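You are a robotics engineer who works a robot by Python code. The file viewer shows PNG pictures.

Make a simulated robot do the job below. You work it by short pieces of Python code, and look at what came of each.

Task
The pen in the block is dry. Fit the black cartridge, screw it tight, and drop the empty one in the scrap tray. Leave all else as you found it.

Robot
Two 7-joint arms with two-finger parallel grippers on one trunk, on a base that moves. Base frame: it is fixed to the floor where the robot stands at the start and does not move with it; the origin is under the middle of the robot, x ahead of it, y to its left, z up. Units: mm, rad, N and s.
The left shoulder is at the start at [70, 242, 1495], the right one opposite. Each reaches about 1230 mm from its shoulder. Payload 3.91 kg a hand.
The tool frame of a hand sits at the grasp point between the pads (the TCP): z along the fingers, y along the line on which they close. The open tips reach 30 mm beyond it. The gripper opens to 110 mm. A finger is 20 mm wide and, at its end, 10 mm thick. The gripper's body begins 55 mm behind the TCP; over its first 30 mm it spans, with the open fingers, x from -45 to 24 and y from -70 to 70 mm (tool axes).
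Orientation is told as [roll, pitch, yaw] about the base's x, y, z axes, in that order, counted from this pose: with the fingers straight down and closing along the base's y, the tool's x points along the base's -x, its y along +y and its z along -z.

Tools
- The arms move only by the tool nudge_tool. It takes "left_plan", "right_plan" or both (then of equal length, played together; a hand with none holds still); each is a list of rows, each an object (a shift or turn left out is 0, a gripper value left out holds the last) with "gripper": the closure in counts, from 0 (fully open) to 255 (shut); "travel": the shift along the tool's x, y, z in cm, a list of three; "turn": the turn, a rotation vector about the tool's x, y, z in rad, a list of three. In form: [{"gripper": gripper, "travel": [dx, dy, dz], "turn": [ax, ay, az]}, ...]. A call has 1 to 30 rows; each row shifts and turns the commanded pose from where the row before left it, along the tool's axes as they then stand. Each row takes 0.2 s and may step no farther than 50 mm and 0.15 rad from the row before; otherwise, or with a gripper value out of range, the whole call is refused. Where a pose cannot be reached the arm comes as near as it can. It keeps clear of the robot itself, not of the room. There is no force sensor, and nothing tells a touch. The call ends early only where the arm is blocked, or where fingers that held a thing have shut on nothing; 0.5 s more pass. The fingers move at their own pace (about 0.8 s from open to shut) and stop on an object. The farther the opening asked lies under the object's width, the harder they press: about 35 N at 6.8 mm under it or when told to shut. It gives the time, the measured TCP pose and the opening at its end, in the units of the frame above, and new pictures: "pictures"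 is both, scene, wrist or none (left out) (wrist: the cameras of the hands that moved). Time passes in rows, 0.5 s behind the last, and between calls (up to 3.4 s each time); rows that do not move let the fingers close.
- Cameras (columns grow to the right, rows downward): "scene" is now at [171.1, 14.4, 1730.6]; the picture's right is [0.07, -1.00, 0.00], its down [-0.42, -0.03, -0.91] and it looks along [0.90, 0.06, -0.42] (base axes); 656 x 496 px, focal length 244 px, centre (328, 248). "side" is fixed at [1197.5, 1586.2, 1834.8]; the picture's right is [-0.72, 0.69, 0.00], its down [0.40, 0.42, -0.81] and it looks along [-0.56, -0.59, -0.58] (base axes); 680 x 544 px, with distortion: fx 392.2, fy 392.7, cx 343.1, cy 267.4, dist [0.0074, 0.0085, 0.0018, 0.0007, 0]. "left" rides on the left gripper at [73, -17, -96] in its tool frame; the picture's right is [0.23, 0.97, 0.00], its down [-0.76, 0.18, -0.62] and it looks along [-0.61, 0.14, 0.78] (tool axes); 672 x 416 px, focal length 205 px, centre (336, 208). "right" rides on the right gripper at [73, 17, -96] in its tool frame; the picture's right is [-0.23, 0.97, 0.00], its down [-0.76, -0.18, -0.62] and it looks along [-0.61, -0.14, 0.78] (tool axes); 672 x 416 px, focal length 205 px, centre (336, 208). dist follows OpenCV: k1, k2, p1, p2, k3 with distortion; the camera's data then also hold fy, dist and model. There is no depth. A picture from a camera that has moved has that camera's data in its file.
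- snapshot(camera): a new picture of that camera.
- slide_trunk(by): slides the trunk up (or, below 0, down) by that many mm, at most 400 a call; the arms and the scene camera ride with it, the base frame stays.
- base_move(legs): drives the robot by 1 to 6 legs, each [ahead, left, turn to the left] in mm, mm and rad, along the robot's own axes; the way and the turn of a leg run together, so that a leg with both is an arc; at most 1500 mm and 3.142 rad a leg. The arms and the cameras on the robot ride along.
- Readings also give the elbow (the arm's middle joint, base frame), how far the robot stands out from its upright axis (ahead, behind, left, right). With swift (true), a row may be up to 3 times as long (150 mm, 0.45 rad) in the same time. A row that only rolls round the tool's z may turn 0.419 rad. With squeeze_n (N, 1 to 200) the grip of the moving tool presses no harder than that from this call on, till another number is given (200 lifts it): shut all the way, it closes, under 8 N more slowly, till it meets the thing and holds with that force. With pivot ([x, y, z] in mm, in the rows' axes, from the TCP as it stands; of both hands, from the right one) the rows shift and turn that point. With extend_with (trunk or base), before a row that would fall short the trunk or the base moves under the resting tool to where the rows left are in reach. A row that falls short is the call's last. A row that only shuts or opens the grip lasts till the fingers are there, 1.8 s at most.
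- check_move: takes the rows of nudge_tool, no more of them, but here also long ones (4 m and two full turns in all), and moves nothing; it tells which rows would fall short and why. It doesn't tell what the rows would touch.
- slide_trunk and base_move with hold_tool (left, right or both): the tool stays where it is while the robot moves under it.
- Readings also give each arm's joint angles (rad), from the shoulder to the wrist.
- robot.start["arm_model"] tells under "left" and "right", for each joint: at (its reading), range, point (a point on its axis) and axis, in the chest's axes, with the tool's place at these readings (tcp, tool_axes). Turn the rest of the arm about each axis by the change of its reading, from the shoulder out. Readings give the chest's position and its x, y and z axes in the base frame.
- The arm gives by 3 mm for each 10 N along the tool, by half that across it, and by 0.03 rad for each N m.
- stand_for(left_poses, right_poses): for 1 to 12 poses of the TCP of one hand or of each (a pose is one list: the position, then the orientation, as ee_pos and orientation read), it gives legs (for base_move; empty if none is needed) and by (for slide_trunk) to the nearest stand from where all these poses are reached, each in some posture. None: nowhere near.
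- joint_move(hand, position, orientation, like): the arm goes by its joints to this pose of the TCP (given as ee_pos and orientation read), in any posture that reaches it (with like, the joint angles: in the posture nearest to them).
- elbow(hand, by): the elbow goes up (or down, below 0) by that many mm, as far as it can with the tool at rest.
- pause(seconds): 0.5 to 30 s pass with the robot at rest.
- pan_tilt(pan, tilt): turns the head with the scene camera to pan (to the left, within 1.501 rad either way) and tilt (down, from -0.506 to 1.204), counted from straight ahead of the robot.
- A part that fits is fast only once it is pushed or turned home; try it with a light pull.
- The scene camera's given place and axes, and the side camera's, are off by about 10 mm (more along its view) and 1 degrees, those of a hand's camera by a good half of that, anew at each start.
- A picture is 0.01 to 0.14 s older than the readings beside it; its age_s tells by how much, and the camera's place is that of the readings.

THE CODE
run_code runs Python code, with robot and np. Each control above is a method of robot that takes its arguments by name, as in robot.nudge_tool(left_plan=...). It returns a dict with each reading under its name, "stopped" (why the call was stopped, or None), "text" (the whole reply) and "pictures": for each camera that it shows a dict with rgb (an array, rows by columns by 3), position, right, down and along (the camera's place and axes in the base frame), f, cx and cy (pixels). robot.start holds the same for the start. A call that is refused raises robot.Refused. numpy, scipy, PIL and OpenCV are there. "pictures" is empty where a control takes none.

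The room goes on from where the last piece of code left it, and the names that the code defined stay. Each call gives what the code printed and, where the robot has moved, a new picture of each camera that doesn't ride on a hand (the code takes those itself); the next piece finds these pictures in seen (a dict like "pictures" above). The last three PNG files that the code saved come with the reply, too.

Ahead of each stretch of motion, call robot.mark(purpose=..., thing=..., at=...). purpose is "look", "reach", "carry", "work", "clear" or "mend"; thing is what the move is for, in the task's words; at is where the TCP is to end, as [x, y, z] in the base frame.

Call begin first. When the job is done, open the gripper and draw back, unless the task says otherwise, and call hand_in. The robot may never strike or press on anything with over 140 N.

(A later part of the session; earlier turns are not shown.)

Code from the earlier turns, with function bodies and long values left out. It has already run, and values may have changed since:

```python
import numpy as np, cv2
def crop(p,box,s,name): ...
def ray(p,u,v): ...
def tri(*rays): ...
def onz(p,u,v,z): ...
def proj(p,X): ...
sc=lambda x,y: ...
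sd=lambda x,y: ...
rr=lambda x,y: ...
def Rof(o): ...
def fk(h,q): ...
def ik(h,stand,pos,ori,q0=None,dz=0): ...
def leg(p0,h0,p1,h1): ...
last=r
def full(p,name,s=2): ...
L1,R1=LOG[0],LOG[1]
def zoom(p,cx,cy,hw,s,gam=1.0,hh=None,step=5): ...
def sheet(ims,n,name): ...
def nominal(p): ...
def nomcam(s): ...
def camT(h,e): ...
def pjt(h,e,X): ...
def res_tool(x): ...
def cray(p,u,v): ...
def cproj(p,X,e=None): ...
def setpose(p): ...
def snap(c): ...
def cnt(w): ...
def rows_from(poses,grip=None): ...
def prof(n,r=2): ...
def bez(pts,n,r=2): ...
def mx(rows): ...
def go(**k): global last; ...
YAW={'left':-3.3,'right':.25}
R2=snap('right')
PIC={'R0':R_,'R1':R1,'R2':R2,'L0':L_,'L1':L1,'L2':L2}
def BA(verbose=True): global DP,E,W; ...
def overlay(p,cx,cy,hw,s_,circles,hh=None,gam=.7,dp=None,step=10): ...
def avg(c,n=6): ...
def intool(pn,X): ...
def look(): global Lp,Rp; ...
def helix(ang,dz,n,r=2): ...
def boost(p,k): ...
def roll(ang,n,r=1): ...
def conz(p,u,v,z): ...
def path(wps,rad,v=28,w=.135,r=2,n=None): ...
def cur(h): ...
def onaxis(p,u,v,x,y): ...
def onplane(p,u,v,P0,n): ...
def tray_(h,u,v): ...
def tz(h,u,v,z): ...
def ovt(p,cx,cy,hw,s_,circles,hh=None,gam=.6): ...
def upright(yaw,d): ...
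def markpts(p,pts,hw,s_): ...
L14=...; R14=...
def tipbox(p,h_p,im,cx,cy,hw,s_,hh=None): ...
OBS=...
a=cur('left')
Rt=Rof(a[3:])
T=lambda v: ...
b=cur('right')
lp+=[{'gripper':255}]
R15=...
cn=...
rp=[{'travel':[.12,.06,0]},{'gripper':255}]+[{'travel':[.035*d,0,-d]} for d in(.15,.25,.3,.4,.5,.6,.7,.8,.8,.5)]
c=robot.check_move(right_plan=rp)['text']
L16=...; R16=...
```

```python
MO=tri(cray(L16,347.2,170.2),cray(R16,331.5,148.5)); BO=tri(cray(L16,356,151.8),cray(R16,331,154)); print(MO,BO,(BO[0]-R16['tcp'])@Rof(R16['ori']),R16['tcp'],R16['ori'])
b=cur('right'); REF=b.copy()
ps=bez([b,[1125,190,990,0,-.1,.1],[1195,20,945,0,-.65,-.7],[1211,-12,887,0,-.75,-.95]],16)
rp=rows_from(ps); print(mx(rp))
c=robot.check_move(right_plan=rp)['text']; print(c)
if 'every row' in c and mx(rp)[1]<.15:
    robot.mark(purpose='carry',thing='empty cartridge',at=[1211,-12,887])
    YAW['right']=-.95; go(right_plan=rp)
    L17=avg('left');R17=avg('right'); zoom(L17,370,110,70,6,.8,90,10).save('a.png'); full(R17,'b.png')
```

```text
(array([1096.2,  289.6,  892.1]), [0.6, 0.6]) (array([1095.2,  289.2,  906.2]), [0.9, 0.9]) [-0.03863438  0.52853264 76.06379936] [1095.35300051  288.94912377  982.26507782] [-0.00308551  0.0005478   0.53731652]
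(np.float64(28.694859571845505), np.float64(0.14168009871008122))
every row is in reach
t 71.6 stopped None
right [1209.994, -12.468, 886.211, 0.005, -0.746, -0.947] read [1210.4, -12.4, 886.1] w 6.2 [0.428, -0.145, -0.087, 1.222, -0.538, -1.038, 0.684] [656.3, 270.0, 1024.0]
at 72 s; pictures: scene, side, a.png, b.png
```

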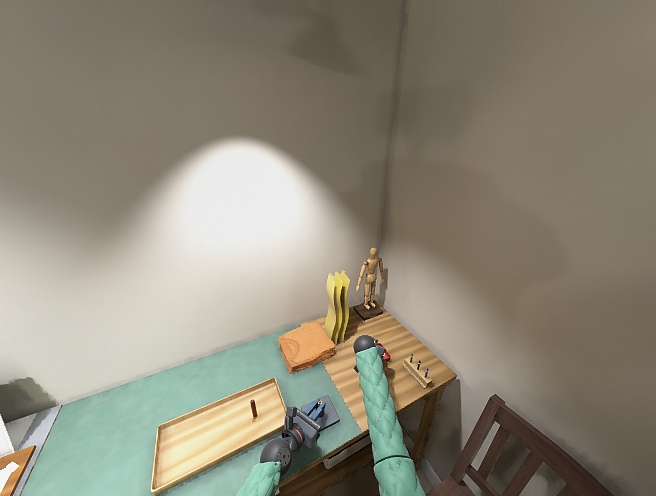

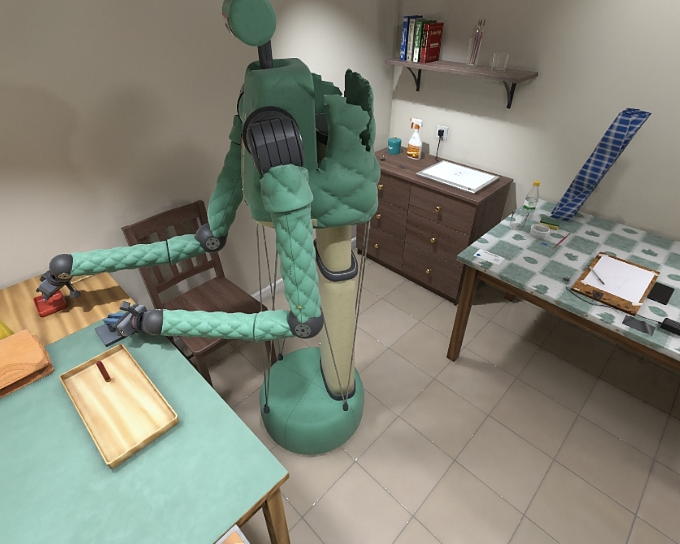

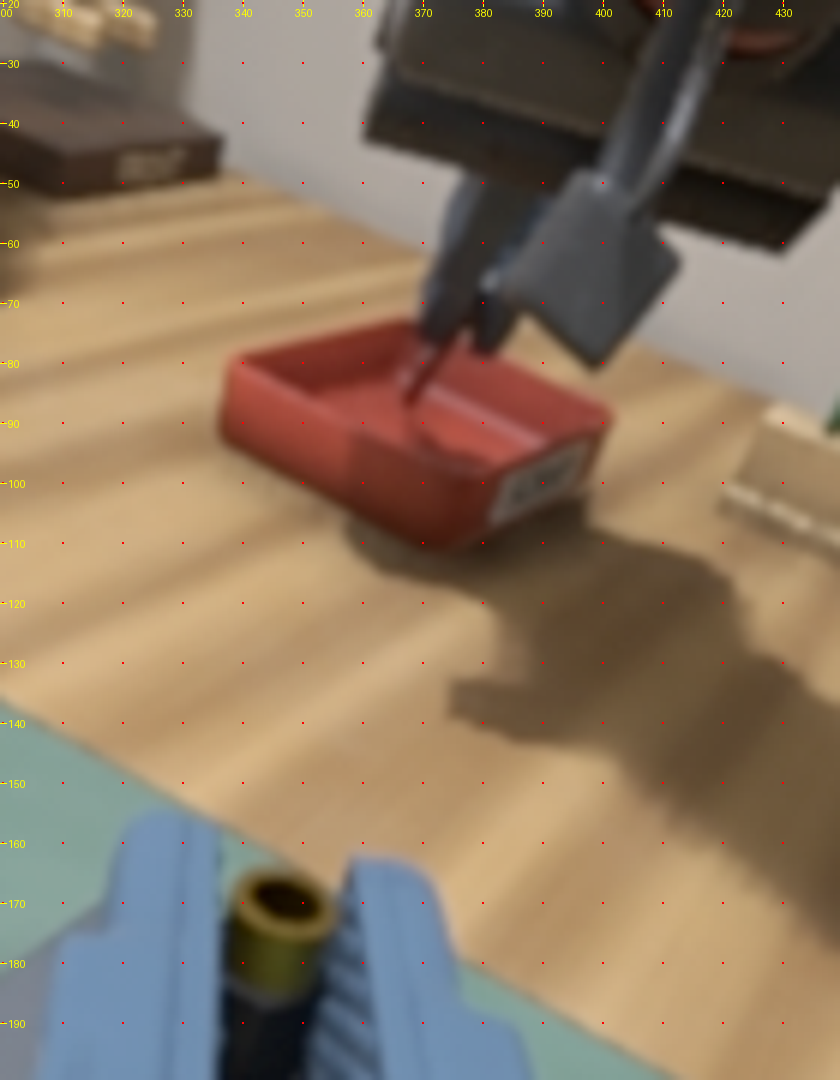

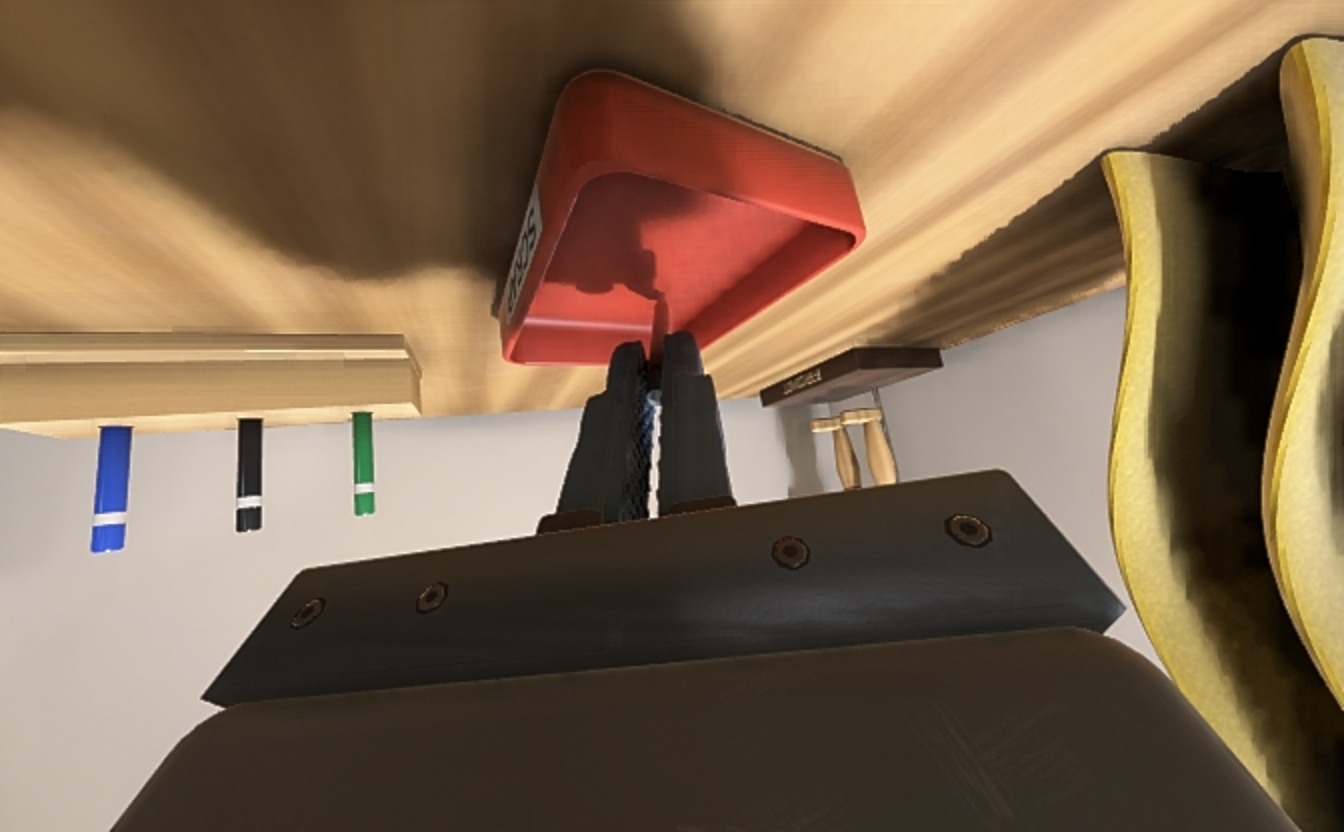

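```python
b=cur('right'); oE=np.array([0,-.92,-.1]); zE=Rof(oE)[:,2]; e=np.array([1215,90,824.])-76*zE; print(e)
ps=bez([b,b+[-10,5,55,0,-.03,.28],np.r_[e+[0,0,55],0,-.88,-.38],np.r_[e,oE]],10,1)
print([(p[:3]+76*Rof(p[3:])[:,2]).round().tolist() for p in ps])
rp=rows_from(ps); print(mx(rp))
c=robot.check_move(right_plan=rp)['text']; print(c)
if 'every row' in c and mx(rp)[1]<.15:
    robot.mark(purpose='carry',thing='empty cartridge',at=e.round(1).tolist())
    YAW['right']=-.1; go(right_plan=rp+[{'gripper':cnt(26)}])
    L18=avg('left');R18=avg('right'); zoom(L18,350,110,90,6,.8,70,10).save('a.png'); full(R18,'b.png')
```

```text
[1154.83635364   96.03649973  870.0423319 ]
[[1240.0, -54.0, 830.0], [1241.0, -51.0, 839.0], [1239.0, -41.0, 853.0], [1236.0, -25.0, 863.0], [1232.0, -5.0, 867.0], [1227.0, 16.0, 868.0], [1223.0, 37.0, 865.0], [1219.0, 57.0, 857.0], [1216.0, 74.0, 847.0], [1215.0, 86.0, 832.0], [1215.0, 90.0, 824.0]]
(np.float64(19.652407928496903), np.float64(0.09682420849495811))
every row is in reach
t 74.9 stopped None
right [1157.341, 97.278, 869.022, 0.002, -0.92, -0.109] read [1157.4, 97.1, 868.2] w 25.9 [0.241, 0.147, -0.391, 1.491, 0.244, -0.735, -0.024] [507.1, 185.5, 983.2]
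at 75 s; pictures: scene, side, a.png, b.png
```

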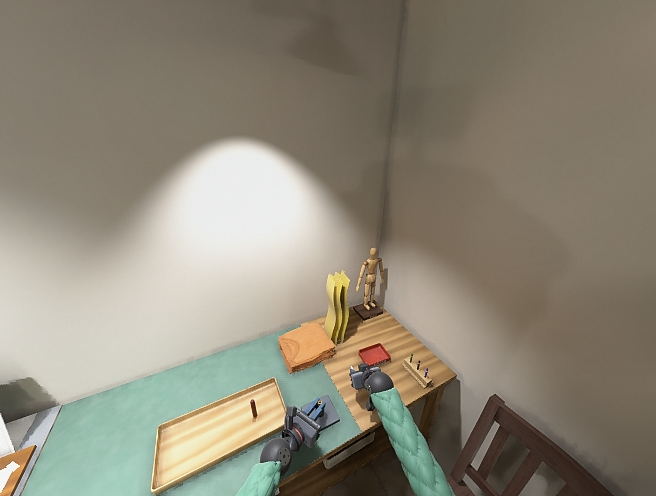

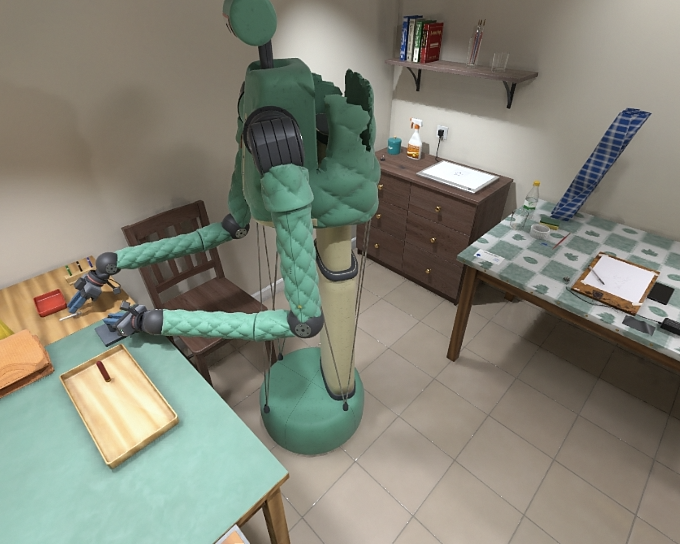

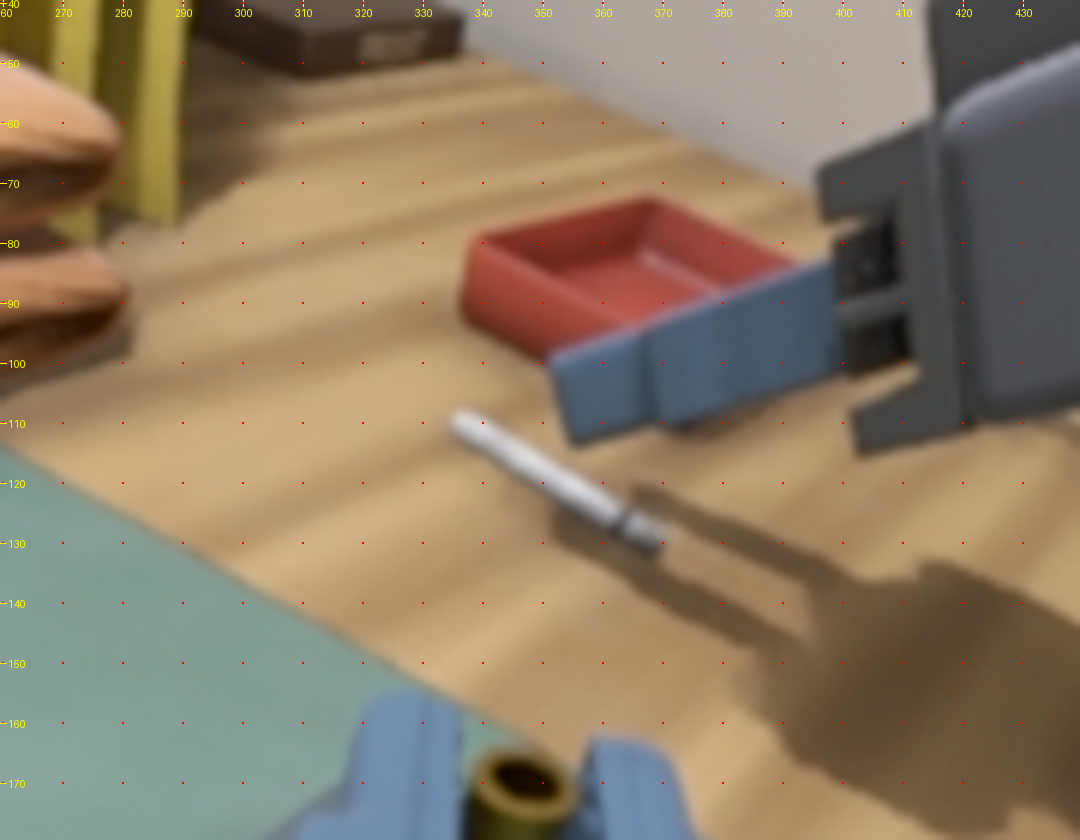

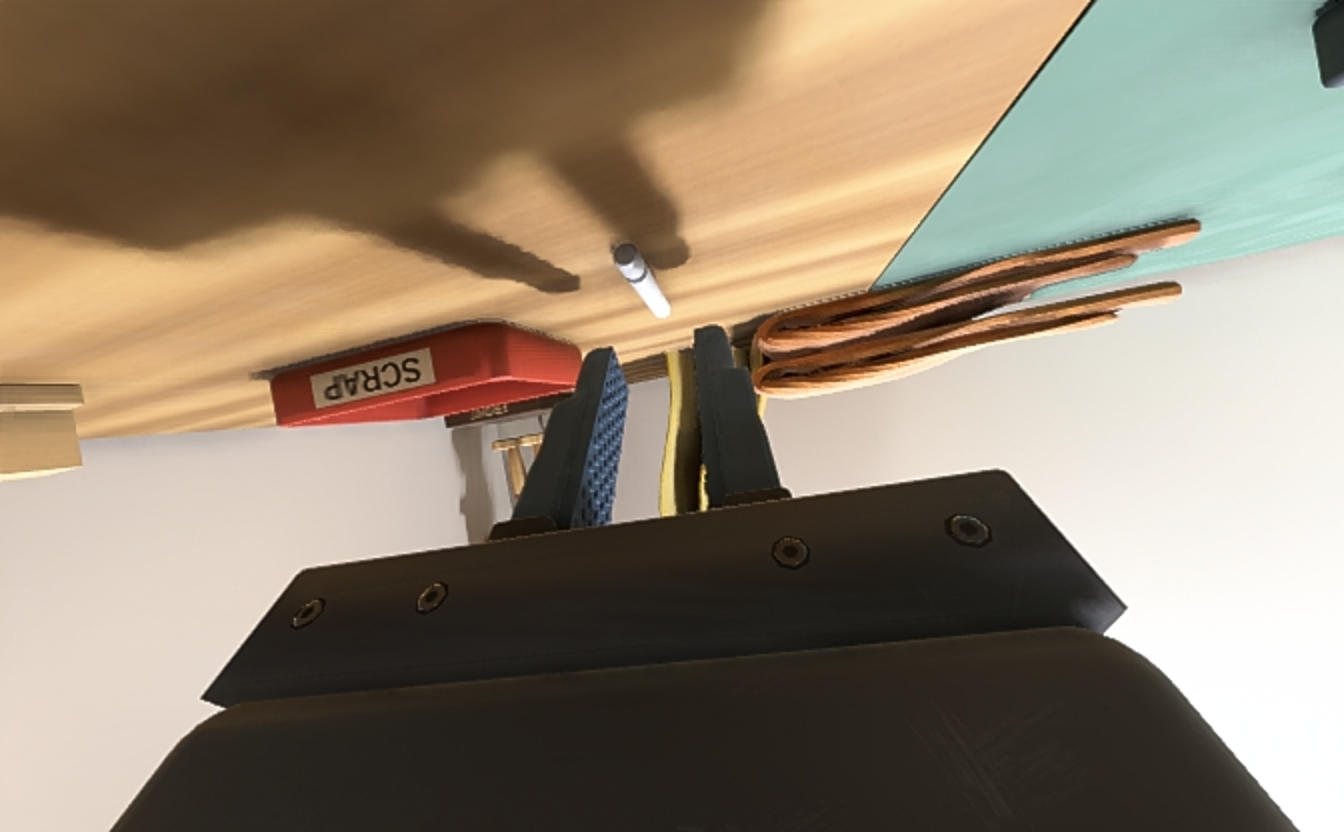

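```python
PIC['R17']=R17
OBS+=[('R17','black',123.8,264,.7),('R17','blue',53,274.3,.7),('R17','green',182,256.3,.7)]
s=BA(); K=W['black']; print(K, onaxis(R17,125,209.3,K[0],K[1]))
b=cur('right')
ps=path([b,[1125,20,945,0,-.35,.12],[K[0],K[1],965,0,0,.3],[K[0],K[1],K[2]+9.5,0,0,.3]],[60,30],v=24,w=.13)
print([p.round(2).tolist() for p in ps[-7:]])
rp=rows_from(ps); print(len(rp),mx(rp))
c=robot.check_move(right_plan=rp)['text']; print(c)
if 'every row' in c and mx(rp)[1]<.15:
    robot.mark(purpose='reach',thing='black cartridge',at=ps[-1][:3].round(1).tolist())
    YAW['right']=.3; go(right_plan=rp)
    L19=avg('left');R19=avg('right'); zoom(L19,420,90,90,6,.8,60,10).save('a.png'); ovt(R19,335,175,70,7,[(0,0,9.5,3.5),(0,0,55.5,3.7)],70).save('b.png')
```

```text
E [ -7.004  -1.494   2.274   0.014  -0.01    0.009  -3.526   3.425   3.48    0.      0.008  -0.006  22.754  45.218  24.846 -63.092   9.435  29.23 ] 
sd [0.233 0.192 0.45  0.001 0.002 0.001 0.228 0.19  0.452 0.001 0.002 0.001 0.309 0.262 0.153 0.459 0.069 0.409 0.363 0.398 0.624 0.152 0.162 0.002] 
plate [1097.861  290.354  832.099   48.964   53.902    0.017]
{'black': [1078.9, -143.9, 895.8], 'blue': [1039.0, -146.6, 896.1], 'brass': [1097.3, 289.3, 890.7], 'collar': [1096.9, 289.7, 869.1], 'corner': [1005.7, -296.6, 817.2], 'ctop': [1096.4, 288.5, 922.5], 'green': [1118.8, -141.2, 895.9], 'mat': [987.5, 182.1, 819.8], 'top': [1098.5, 289.8, 968.9], 'A': [1049.8, 235.6, 832.1], 'B': [1048.0, 343.4, 832.1], 'C': [1145.9, 345.1, 832.1], 'D': [1147.7, 237.3, 832.1]}
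L14 [-0.4962  0.3988 -0.1853  0.0003  0.     -0.0003]
L2 [ 0.3569  0.0817 -0.127  -0.0002  0.0006 -0.0005]
L3 [ 0.2961 -1.2784 -0.0229  0.0001  0.0005  0.0005]
R0 [ 0.8071  0.308   1.2994  0.0005 -0.0017  0.0007]
R1 [-0.3321  0.4006 -0.3969  0.0008  0.0005 -0.0007]
R11 [-0.3308  0.3053  0.1285 -0.0001  0.0002  0.0004]
R14 [ 0.3347 -0.1663 -0.0425  0.0001 -0.0001 -0.    ]
R17 [-0.4512  0.2348 -1.076   0.0004  0.0001 -0.0004]
R2 [-0.1844 -0.2846  0.4227 -0.0005  0.0001  0.0005]
[('L2', 'A', [-1.5, -0.6]), ('R0', 'corner', [-1.0, 1.5])] cost 97.26572424006942 115
[1078.92520722 -143.87697606  895.77454506] (array([1079.2, -144. ,  850.5]), 0.6)
[[1097.78, -76.81, 956.81, 0.0, -0.14, 0.23], [1091.49, -99.18, 959.54, 0.0, -0.1, 0.25], [1085.19, -121.58, 961.84, 0.0, -0.05, 0.28], [1079.87, -140.53, 951.53, 0.0, -0.01, 0.3], [1078.93, -143.88, 928.67, 0.0, 0.0, 0.3], [1078.93, -143.88, 913.07, 0.0, 0.0, 0.3], [1078.93, -143.88, 905.27, 0.0, 0.0, 0.3]]
16 (np.float64(23.40026170832426), np.float64(0.1266409002433099))
every row is in reach
t 79.1 stopped None
right [1078.959, -144.629, 906.044, -0.0, 0.0, 0.307] read [1079.1, -144.0, 906.2] w 25.9 [0.651, 0.422, -0.557, 1.175, 0.637, -1.599, -0.511] [587.9, -14.4, 1117.8]
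at 79 s; pictures: scene, side, a.png, b.png
```

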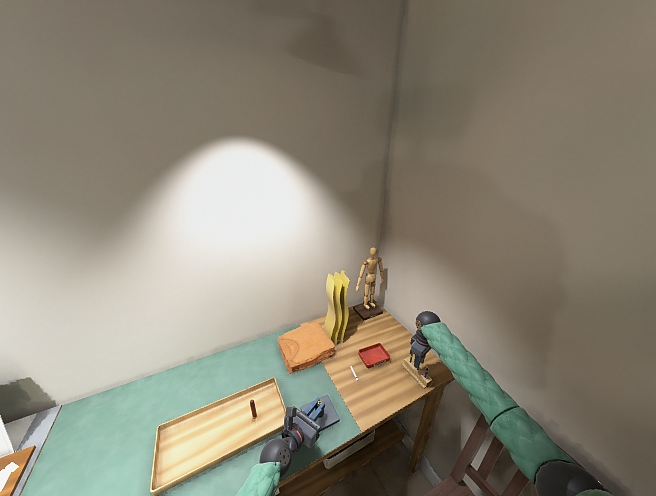

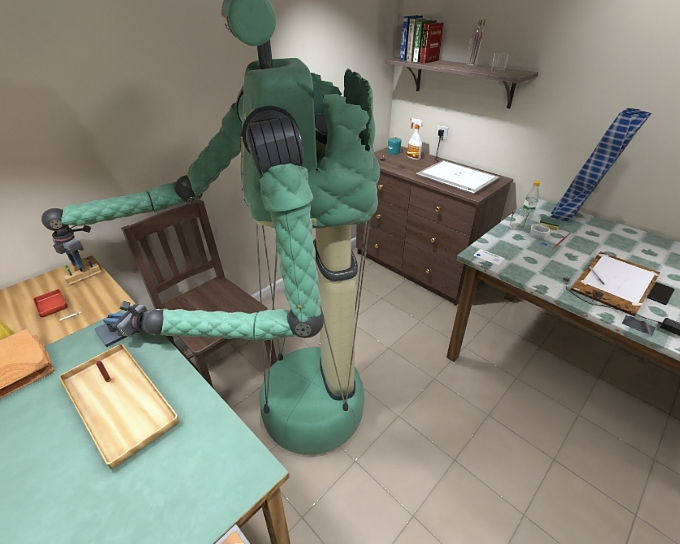

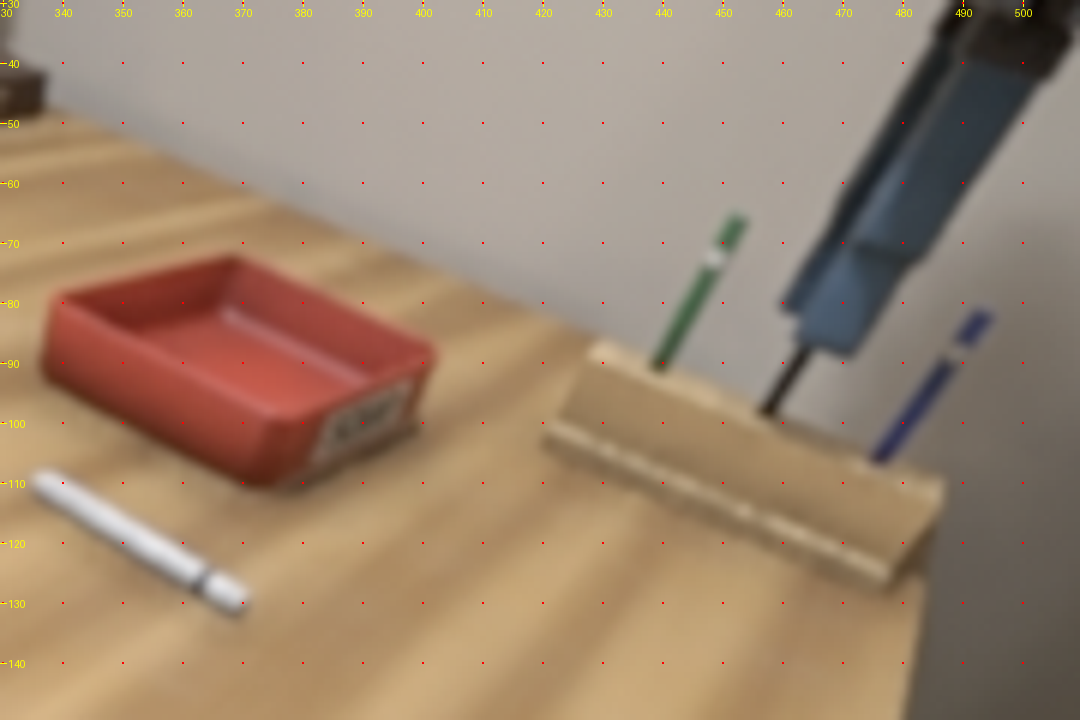

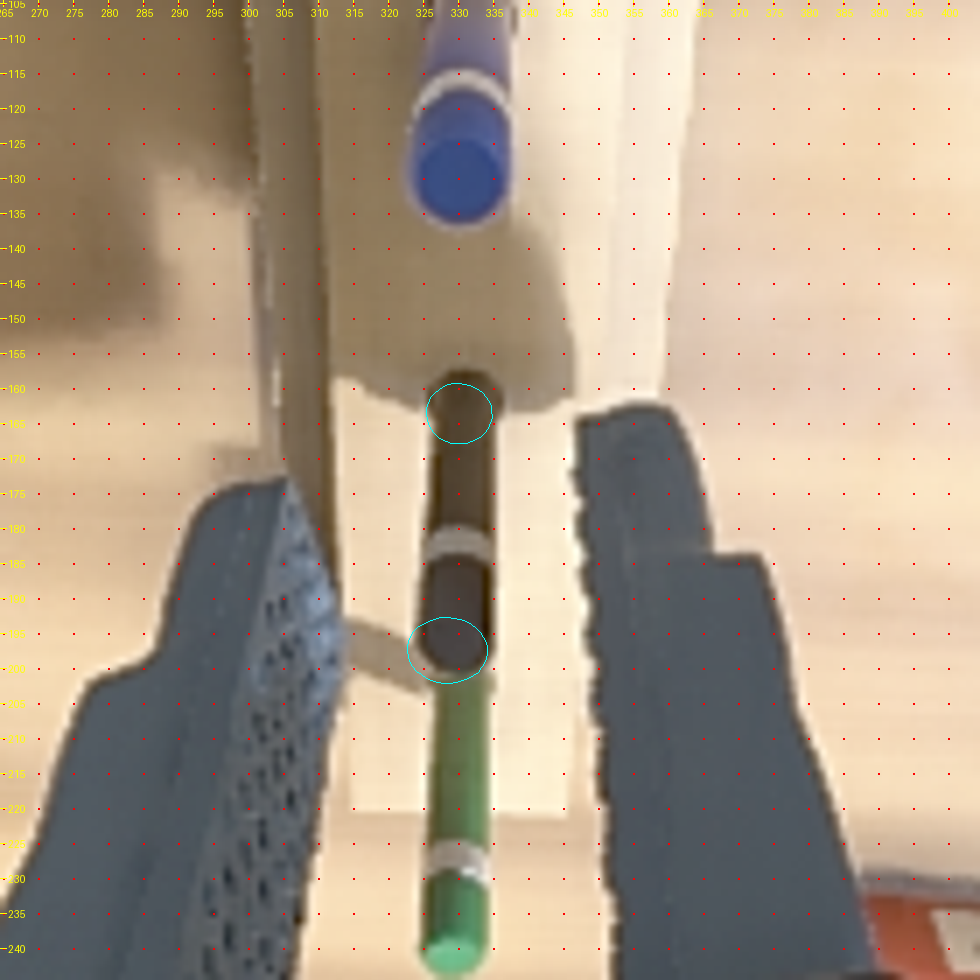

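```python
robot.mark(purpose='carry',thing='black cartridge',at=[1096,289.3,979])
b=cur('right'); b[:3]+=Rof(b[3:])@[.6,.8,1.5]
ps=path([b,b+[0,0,75,0,0,0],[1092,240,992,0,0,.52],[1096,289.3,979,0,0,.54]],[35,40],v=28,r=3)
rp=[{'travel':[.06,.08,.15]},{'gripper':255}]+rows_from(ps); print(len(rp),mx(rp))
c=robot.check_move(right_plan=rp)['text']; print(c)
if 'every row' in c:
    YAW['right']=.54; go(right_plan=rp,squeeze_n=25)
    L20=avg('left');R20=avg('right')
    sheet([zoom(p,365,125,40,8,.7,70) for p in(L16,L20)],2,'a.png'); sheet([zoom(p,332,170,22,14,.6,36) for p in(R16,R20)],2,'b.png')
```

```text
23 (np.float64(27.631020637118958), np.float64(0.015329480299725747))
every row is in reach
t 85.5 stopped None
right [1096.844, 289.907, 978.482, 0.002, -0.001, 0.538] read [1096.2, 289.8, 978.0] w 6.0 [0.541, 0.148, -0.815, 1.635, 0.504, -1.887, -0.162] [631.7, 129.4, 1046.6]
at 86 s; pictures: scene, side, a.png, b.png
```

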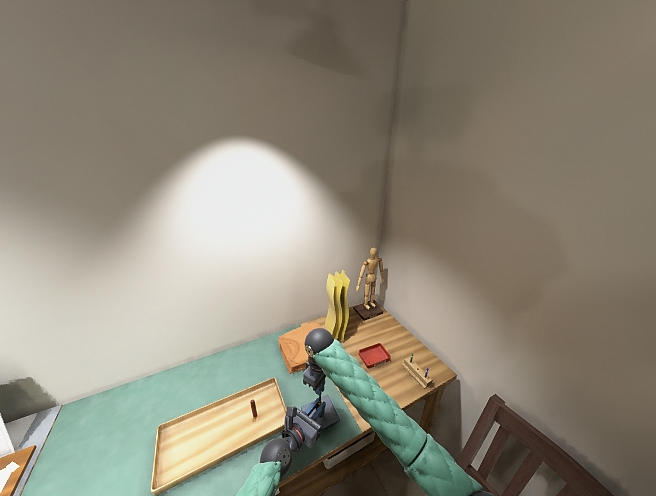

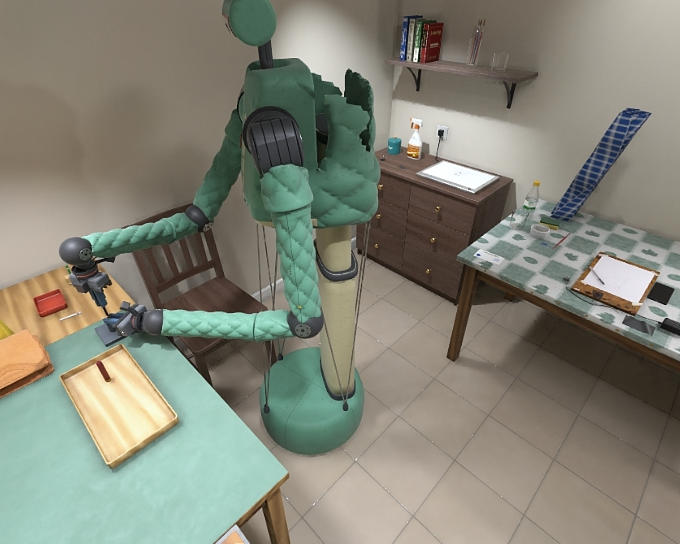

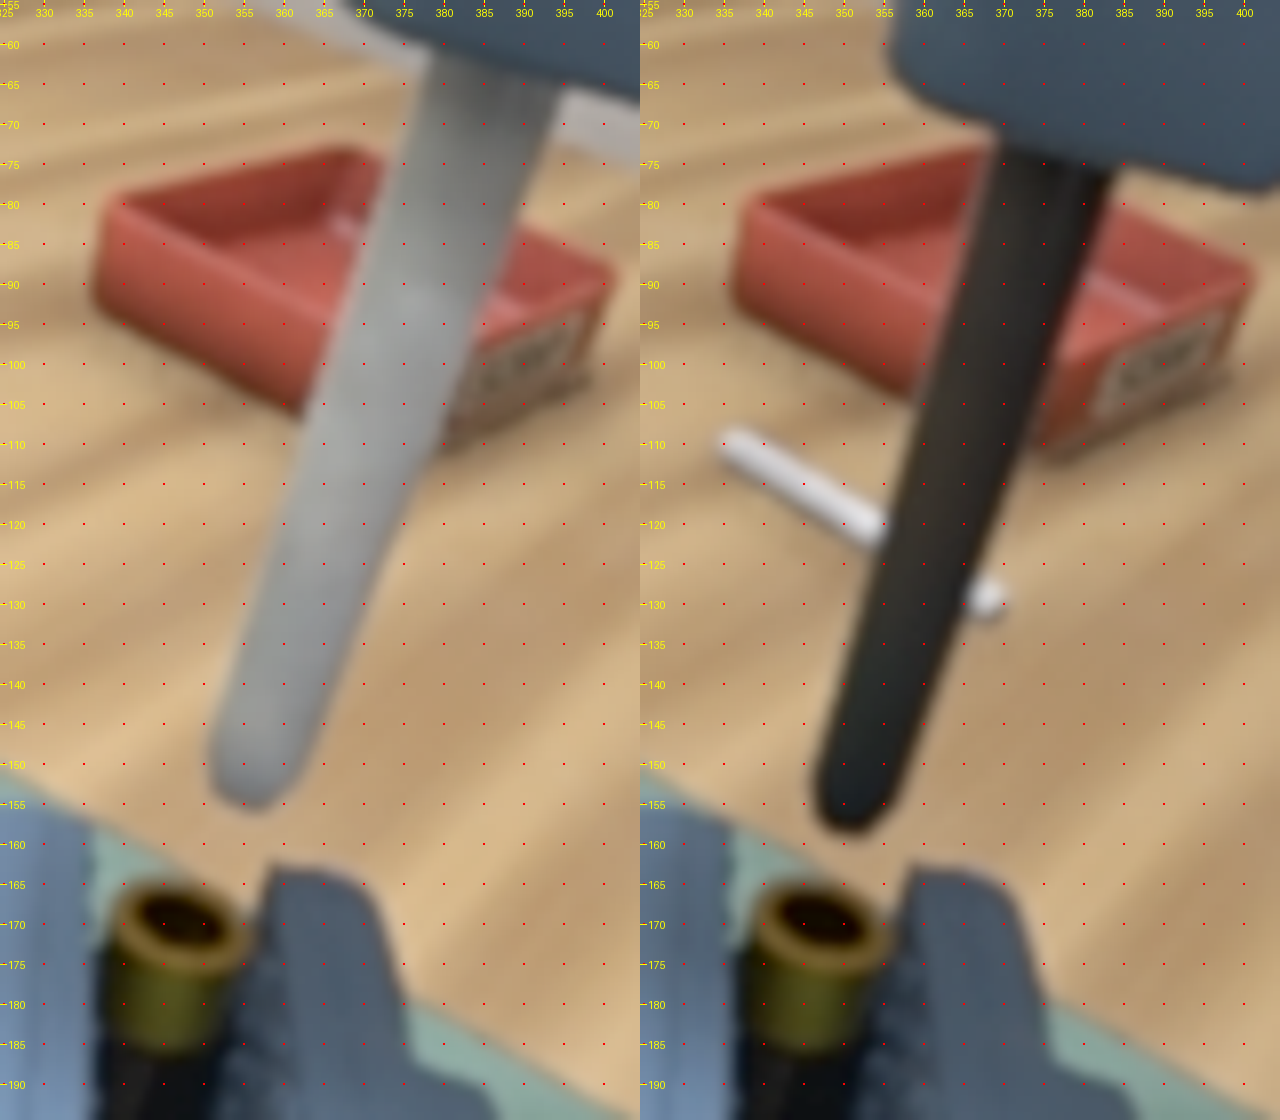

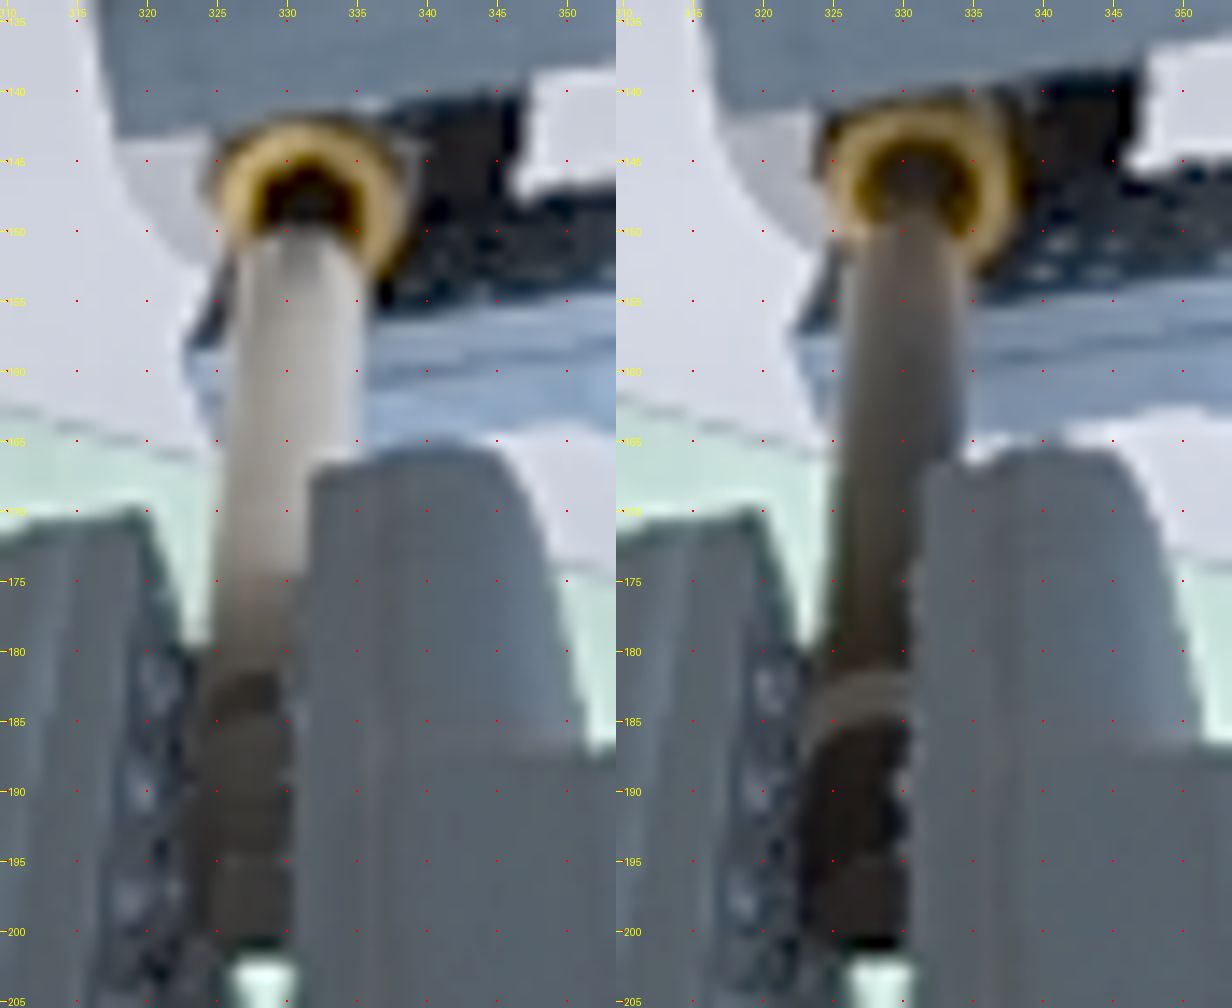

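```python
robot.mark(purpose='carry',thing='black cartridge',at=[1095,289,968])
rp=[{'travel':[.1,.015,.2],'turn':[0,-.0075,0]},{'travel':[.105,.015,.3],'turn':[0,-.0075,0]},{'travel':[0,0,.3]},{'travel':[0,0,.2]}]
go(right_plan=rp)
L21=avg('left');R21=avg('right')
sheet([zoom(L21,360,140,30,9,.7,55),zoom(R21,332,170,22,14,.6,36)],2,'a.png')
```

```text
t 86.6 stopped None
right [1094.734, 288.673, 967.634, -0.005, -0.013, 0.539] read [1094.0, 288.4, 967.4] w 6.0 [0.529, 0.155, -0.817, 1.637, 0.497, -1.859, -0.168] [625.7, 131.4, 1045.5]
at 87 s; pictures: scene, side, a.png
```

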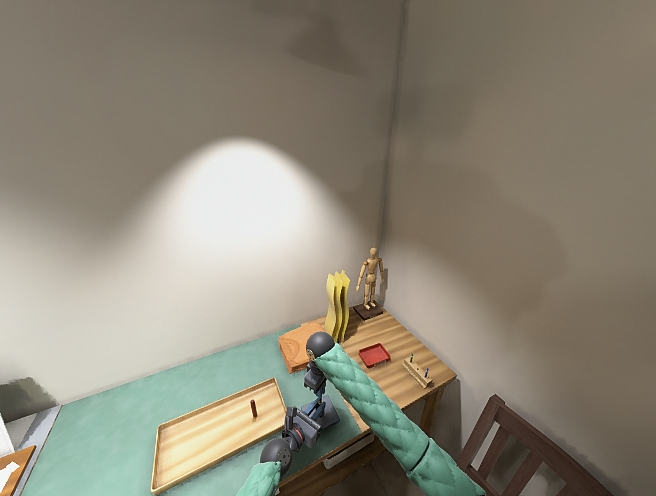

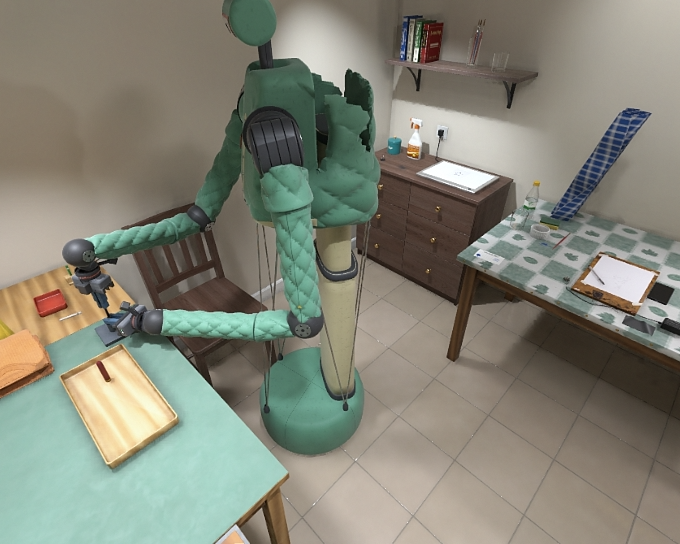

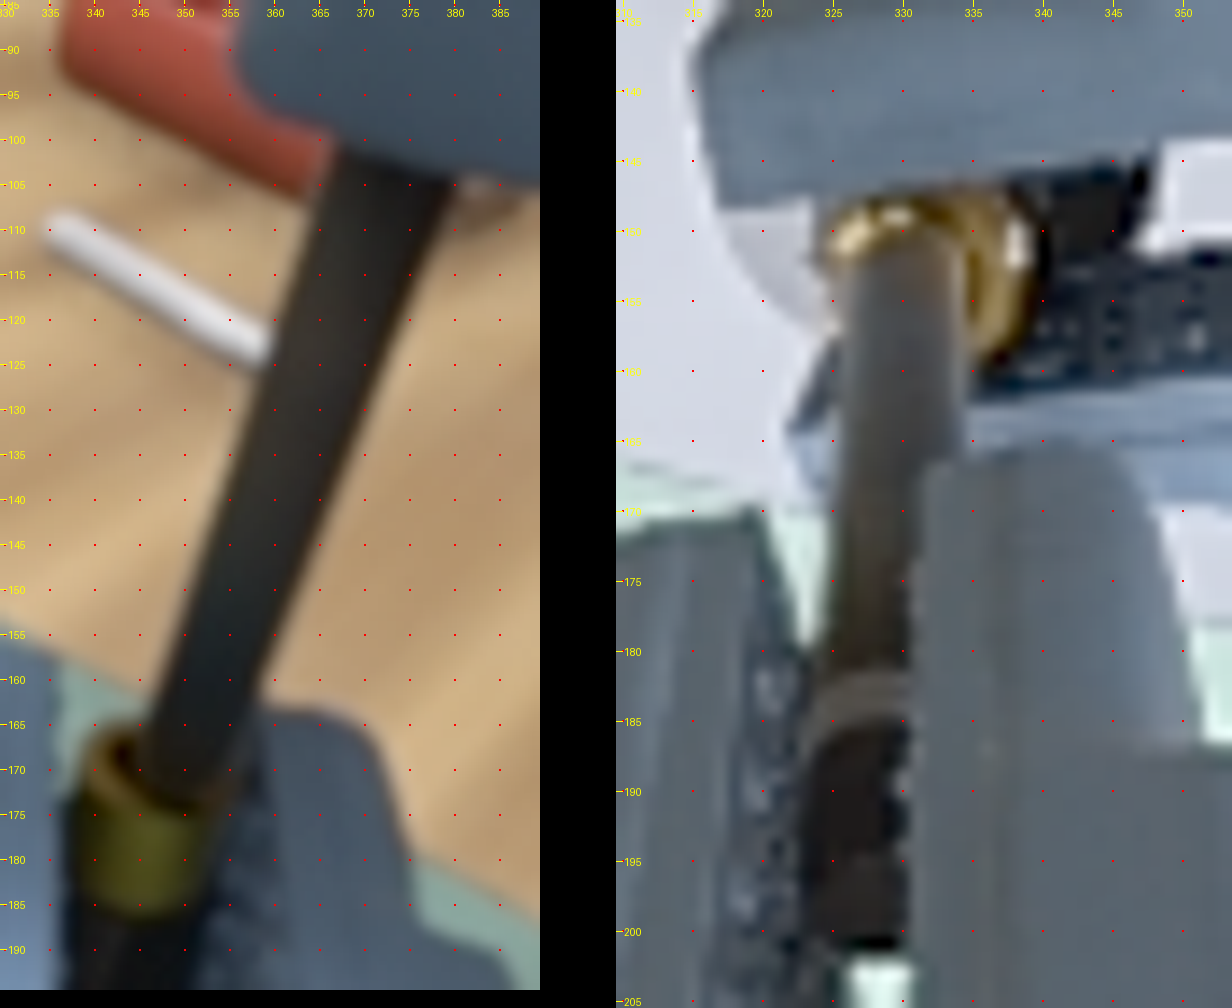

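```python
go(right_plan=[{'travel':[-.08,.04,-.06]},{'travel':[-.08,.045,.03]}])
L22=avg('left');R22=avg('right')
sheet([zoom(L22,360,140,30,9,.7,55),zoom(R22,332,170,22,14,.6,36)],2,'a.png')
```

```text
t 87.3 stopped None
right [1095.976, 289.127, 967.901, -0.004, -0.012, 0.54] read [1096.2, 289.1, 967.6] w 6.0 [0.531, 0.154, -0.819, 1.632, 0.496, -1.859, -0.168] [628.2, 130.4, 1041.5]
at 87 s; pictures: scene, side, a.png
```

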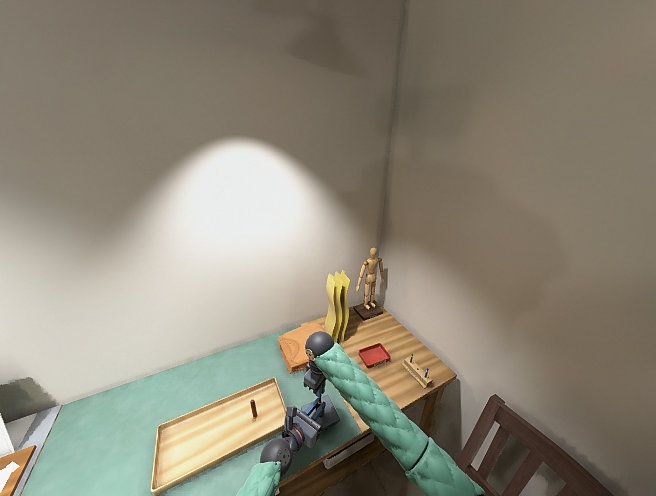

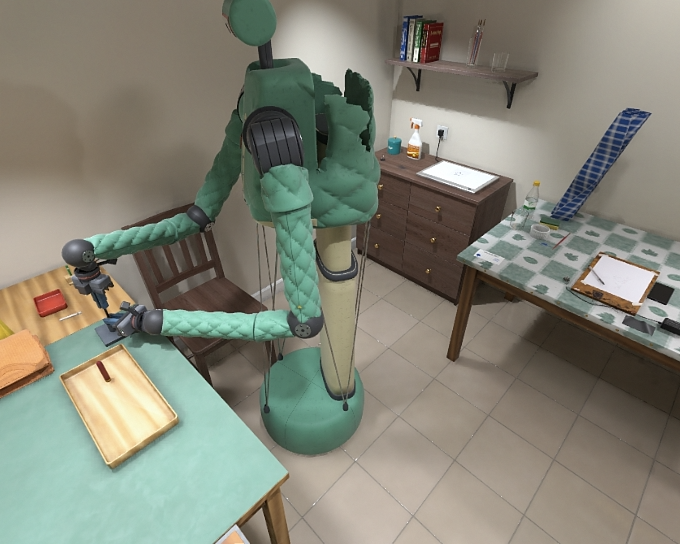

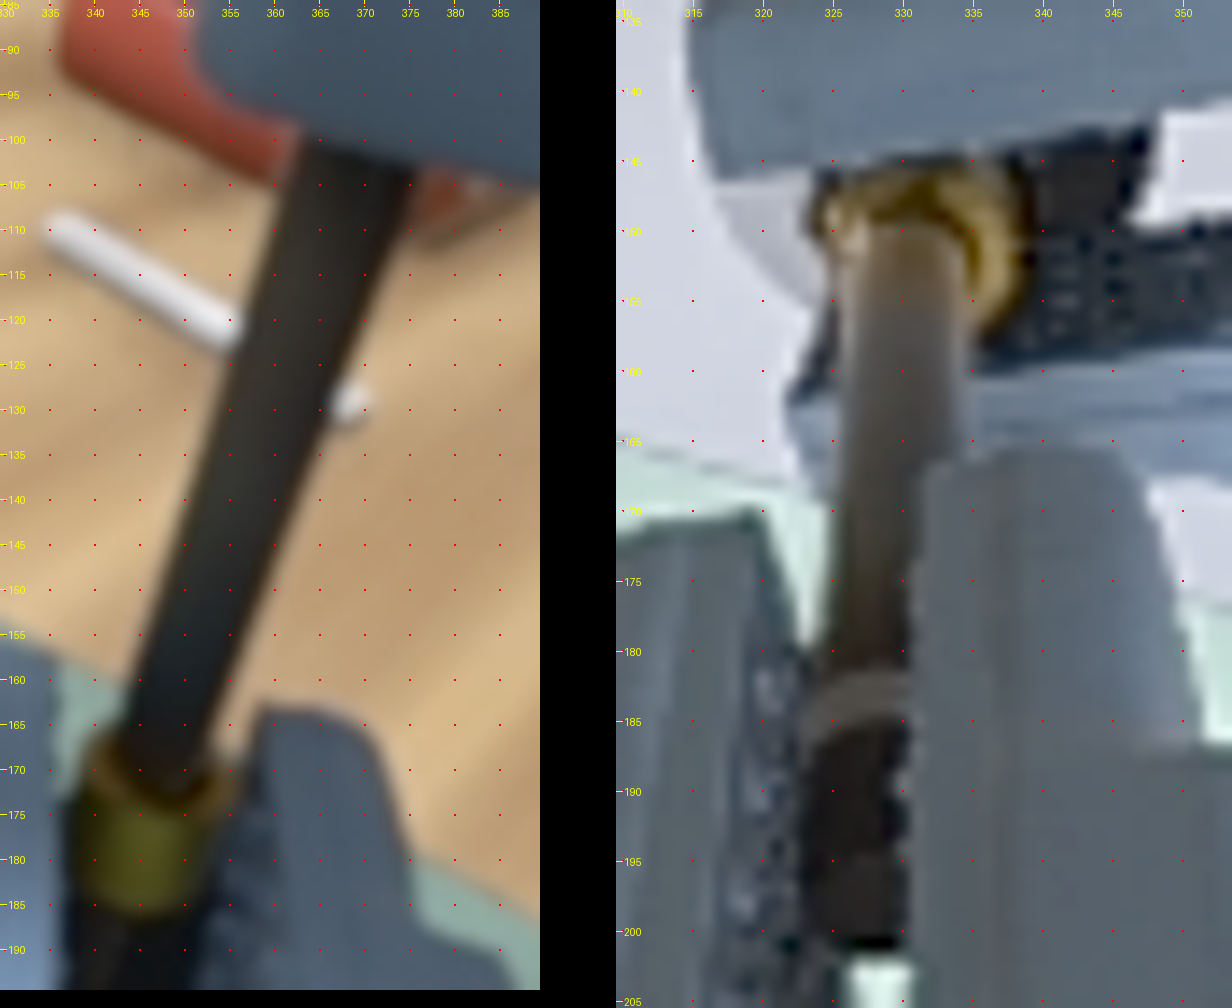

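```python
robot.mark(purpose='work',thing='black cartridge',at=[1096,289.5,950])
go(right_plan=[{'travel':[0,.05,.05]}]+[{'travel':[0,0,d]} for d in(.15,.2,.25,.3,.3,.25)])
L23=avg('left');R23=avg('right')
sheet([zoom(L23,360,150,30,9,.7,55),zoom(R23,332,175,22,14,.6,36)],2,'a.png')
```

```text
t 89.0 stopped None
right [1096.946, 289.835, 953.445, -0.005, -0.012, 0.538] read [1097.1, 289.9, 953.4] w 6.0 [0.524, 0.154, -0.826, 1.614, 0.487, -1.836, -0.171] [627.6, 132.3, 1039.2]
at 89 s; pictures: scene, side, a.png
```

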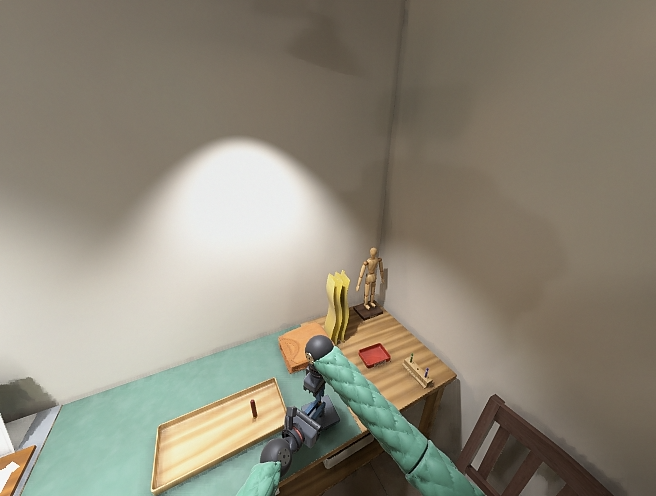

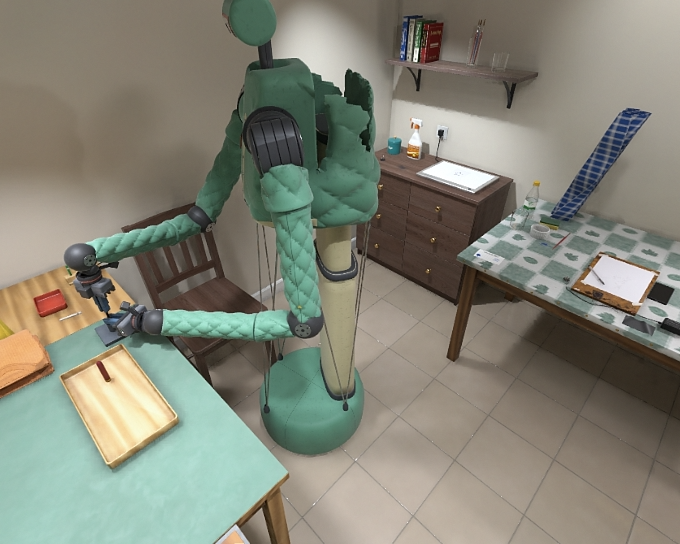

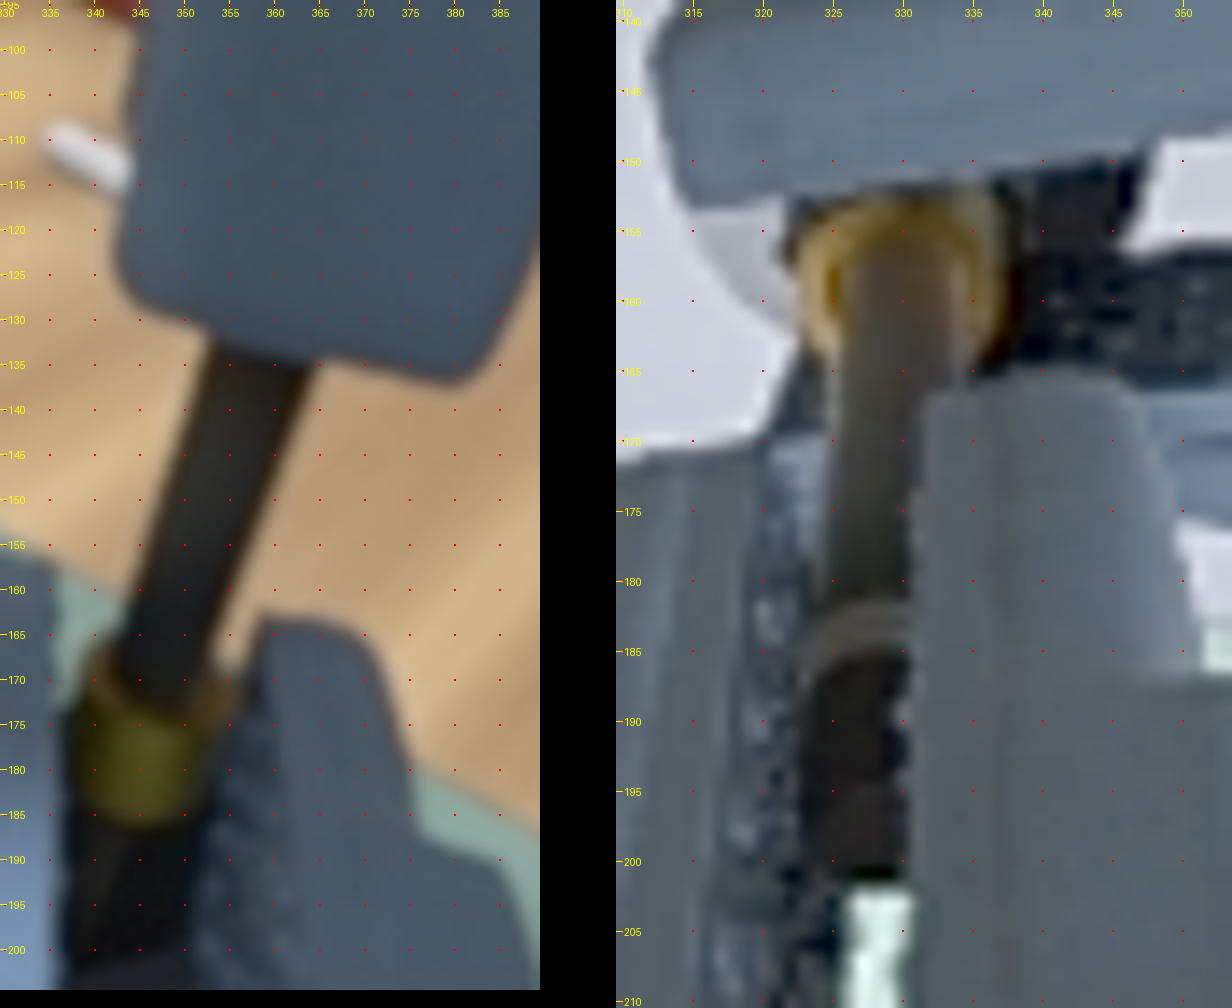

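```python
robot.mark(purpose='work',thing='black cartridge',at=[1097,289.8,930.7])
go(right_plan=[{'travel':[0,0,d]} for d in(.25,.4,.4,.4,.35,.3,.25,.2,.17,.15)]+[{}])
print(last['left_ee_pos'],last['left_grip_width'])
L24=avg('left');R24=avg('right')
sheet([zoom(L24,355,175,30,8,.7,60),zoom(R24,332,180,20,12,.6,40),zoom(R15,332,180,20,12,.6,40)],3,'a.png')
```

```text
t 91.3 stopped None
right [1096.761, 290.652, 930.798, -0.006, -0.011, 0.538] read [1096.6, 290.4, 931.0] w 6.0 [0.513, 0.152, -0.834, 1.578, 0.476, -1.796, -0.182] [622.2, 137.0, 1040.1]
[1085.2, 305.4, 887.3] 13.5
at 91 s; pictures: scene, side, a.png
```

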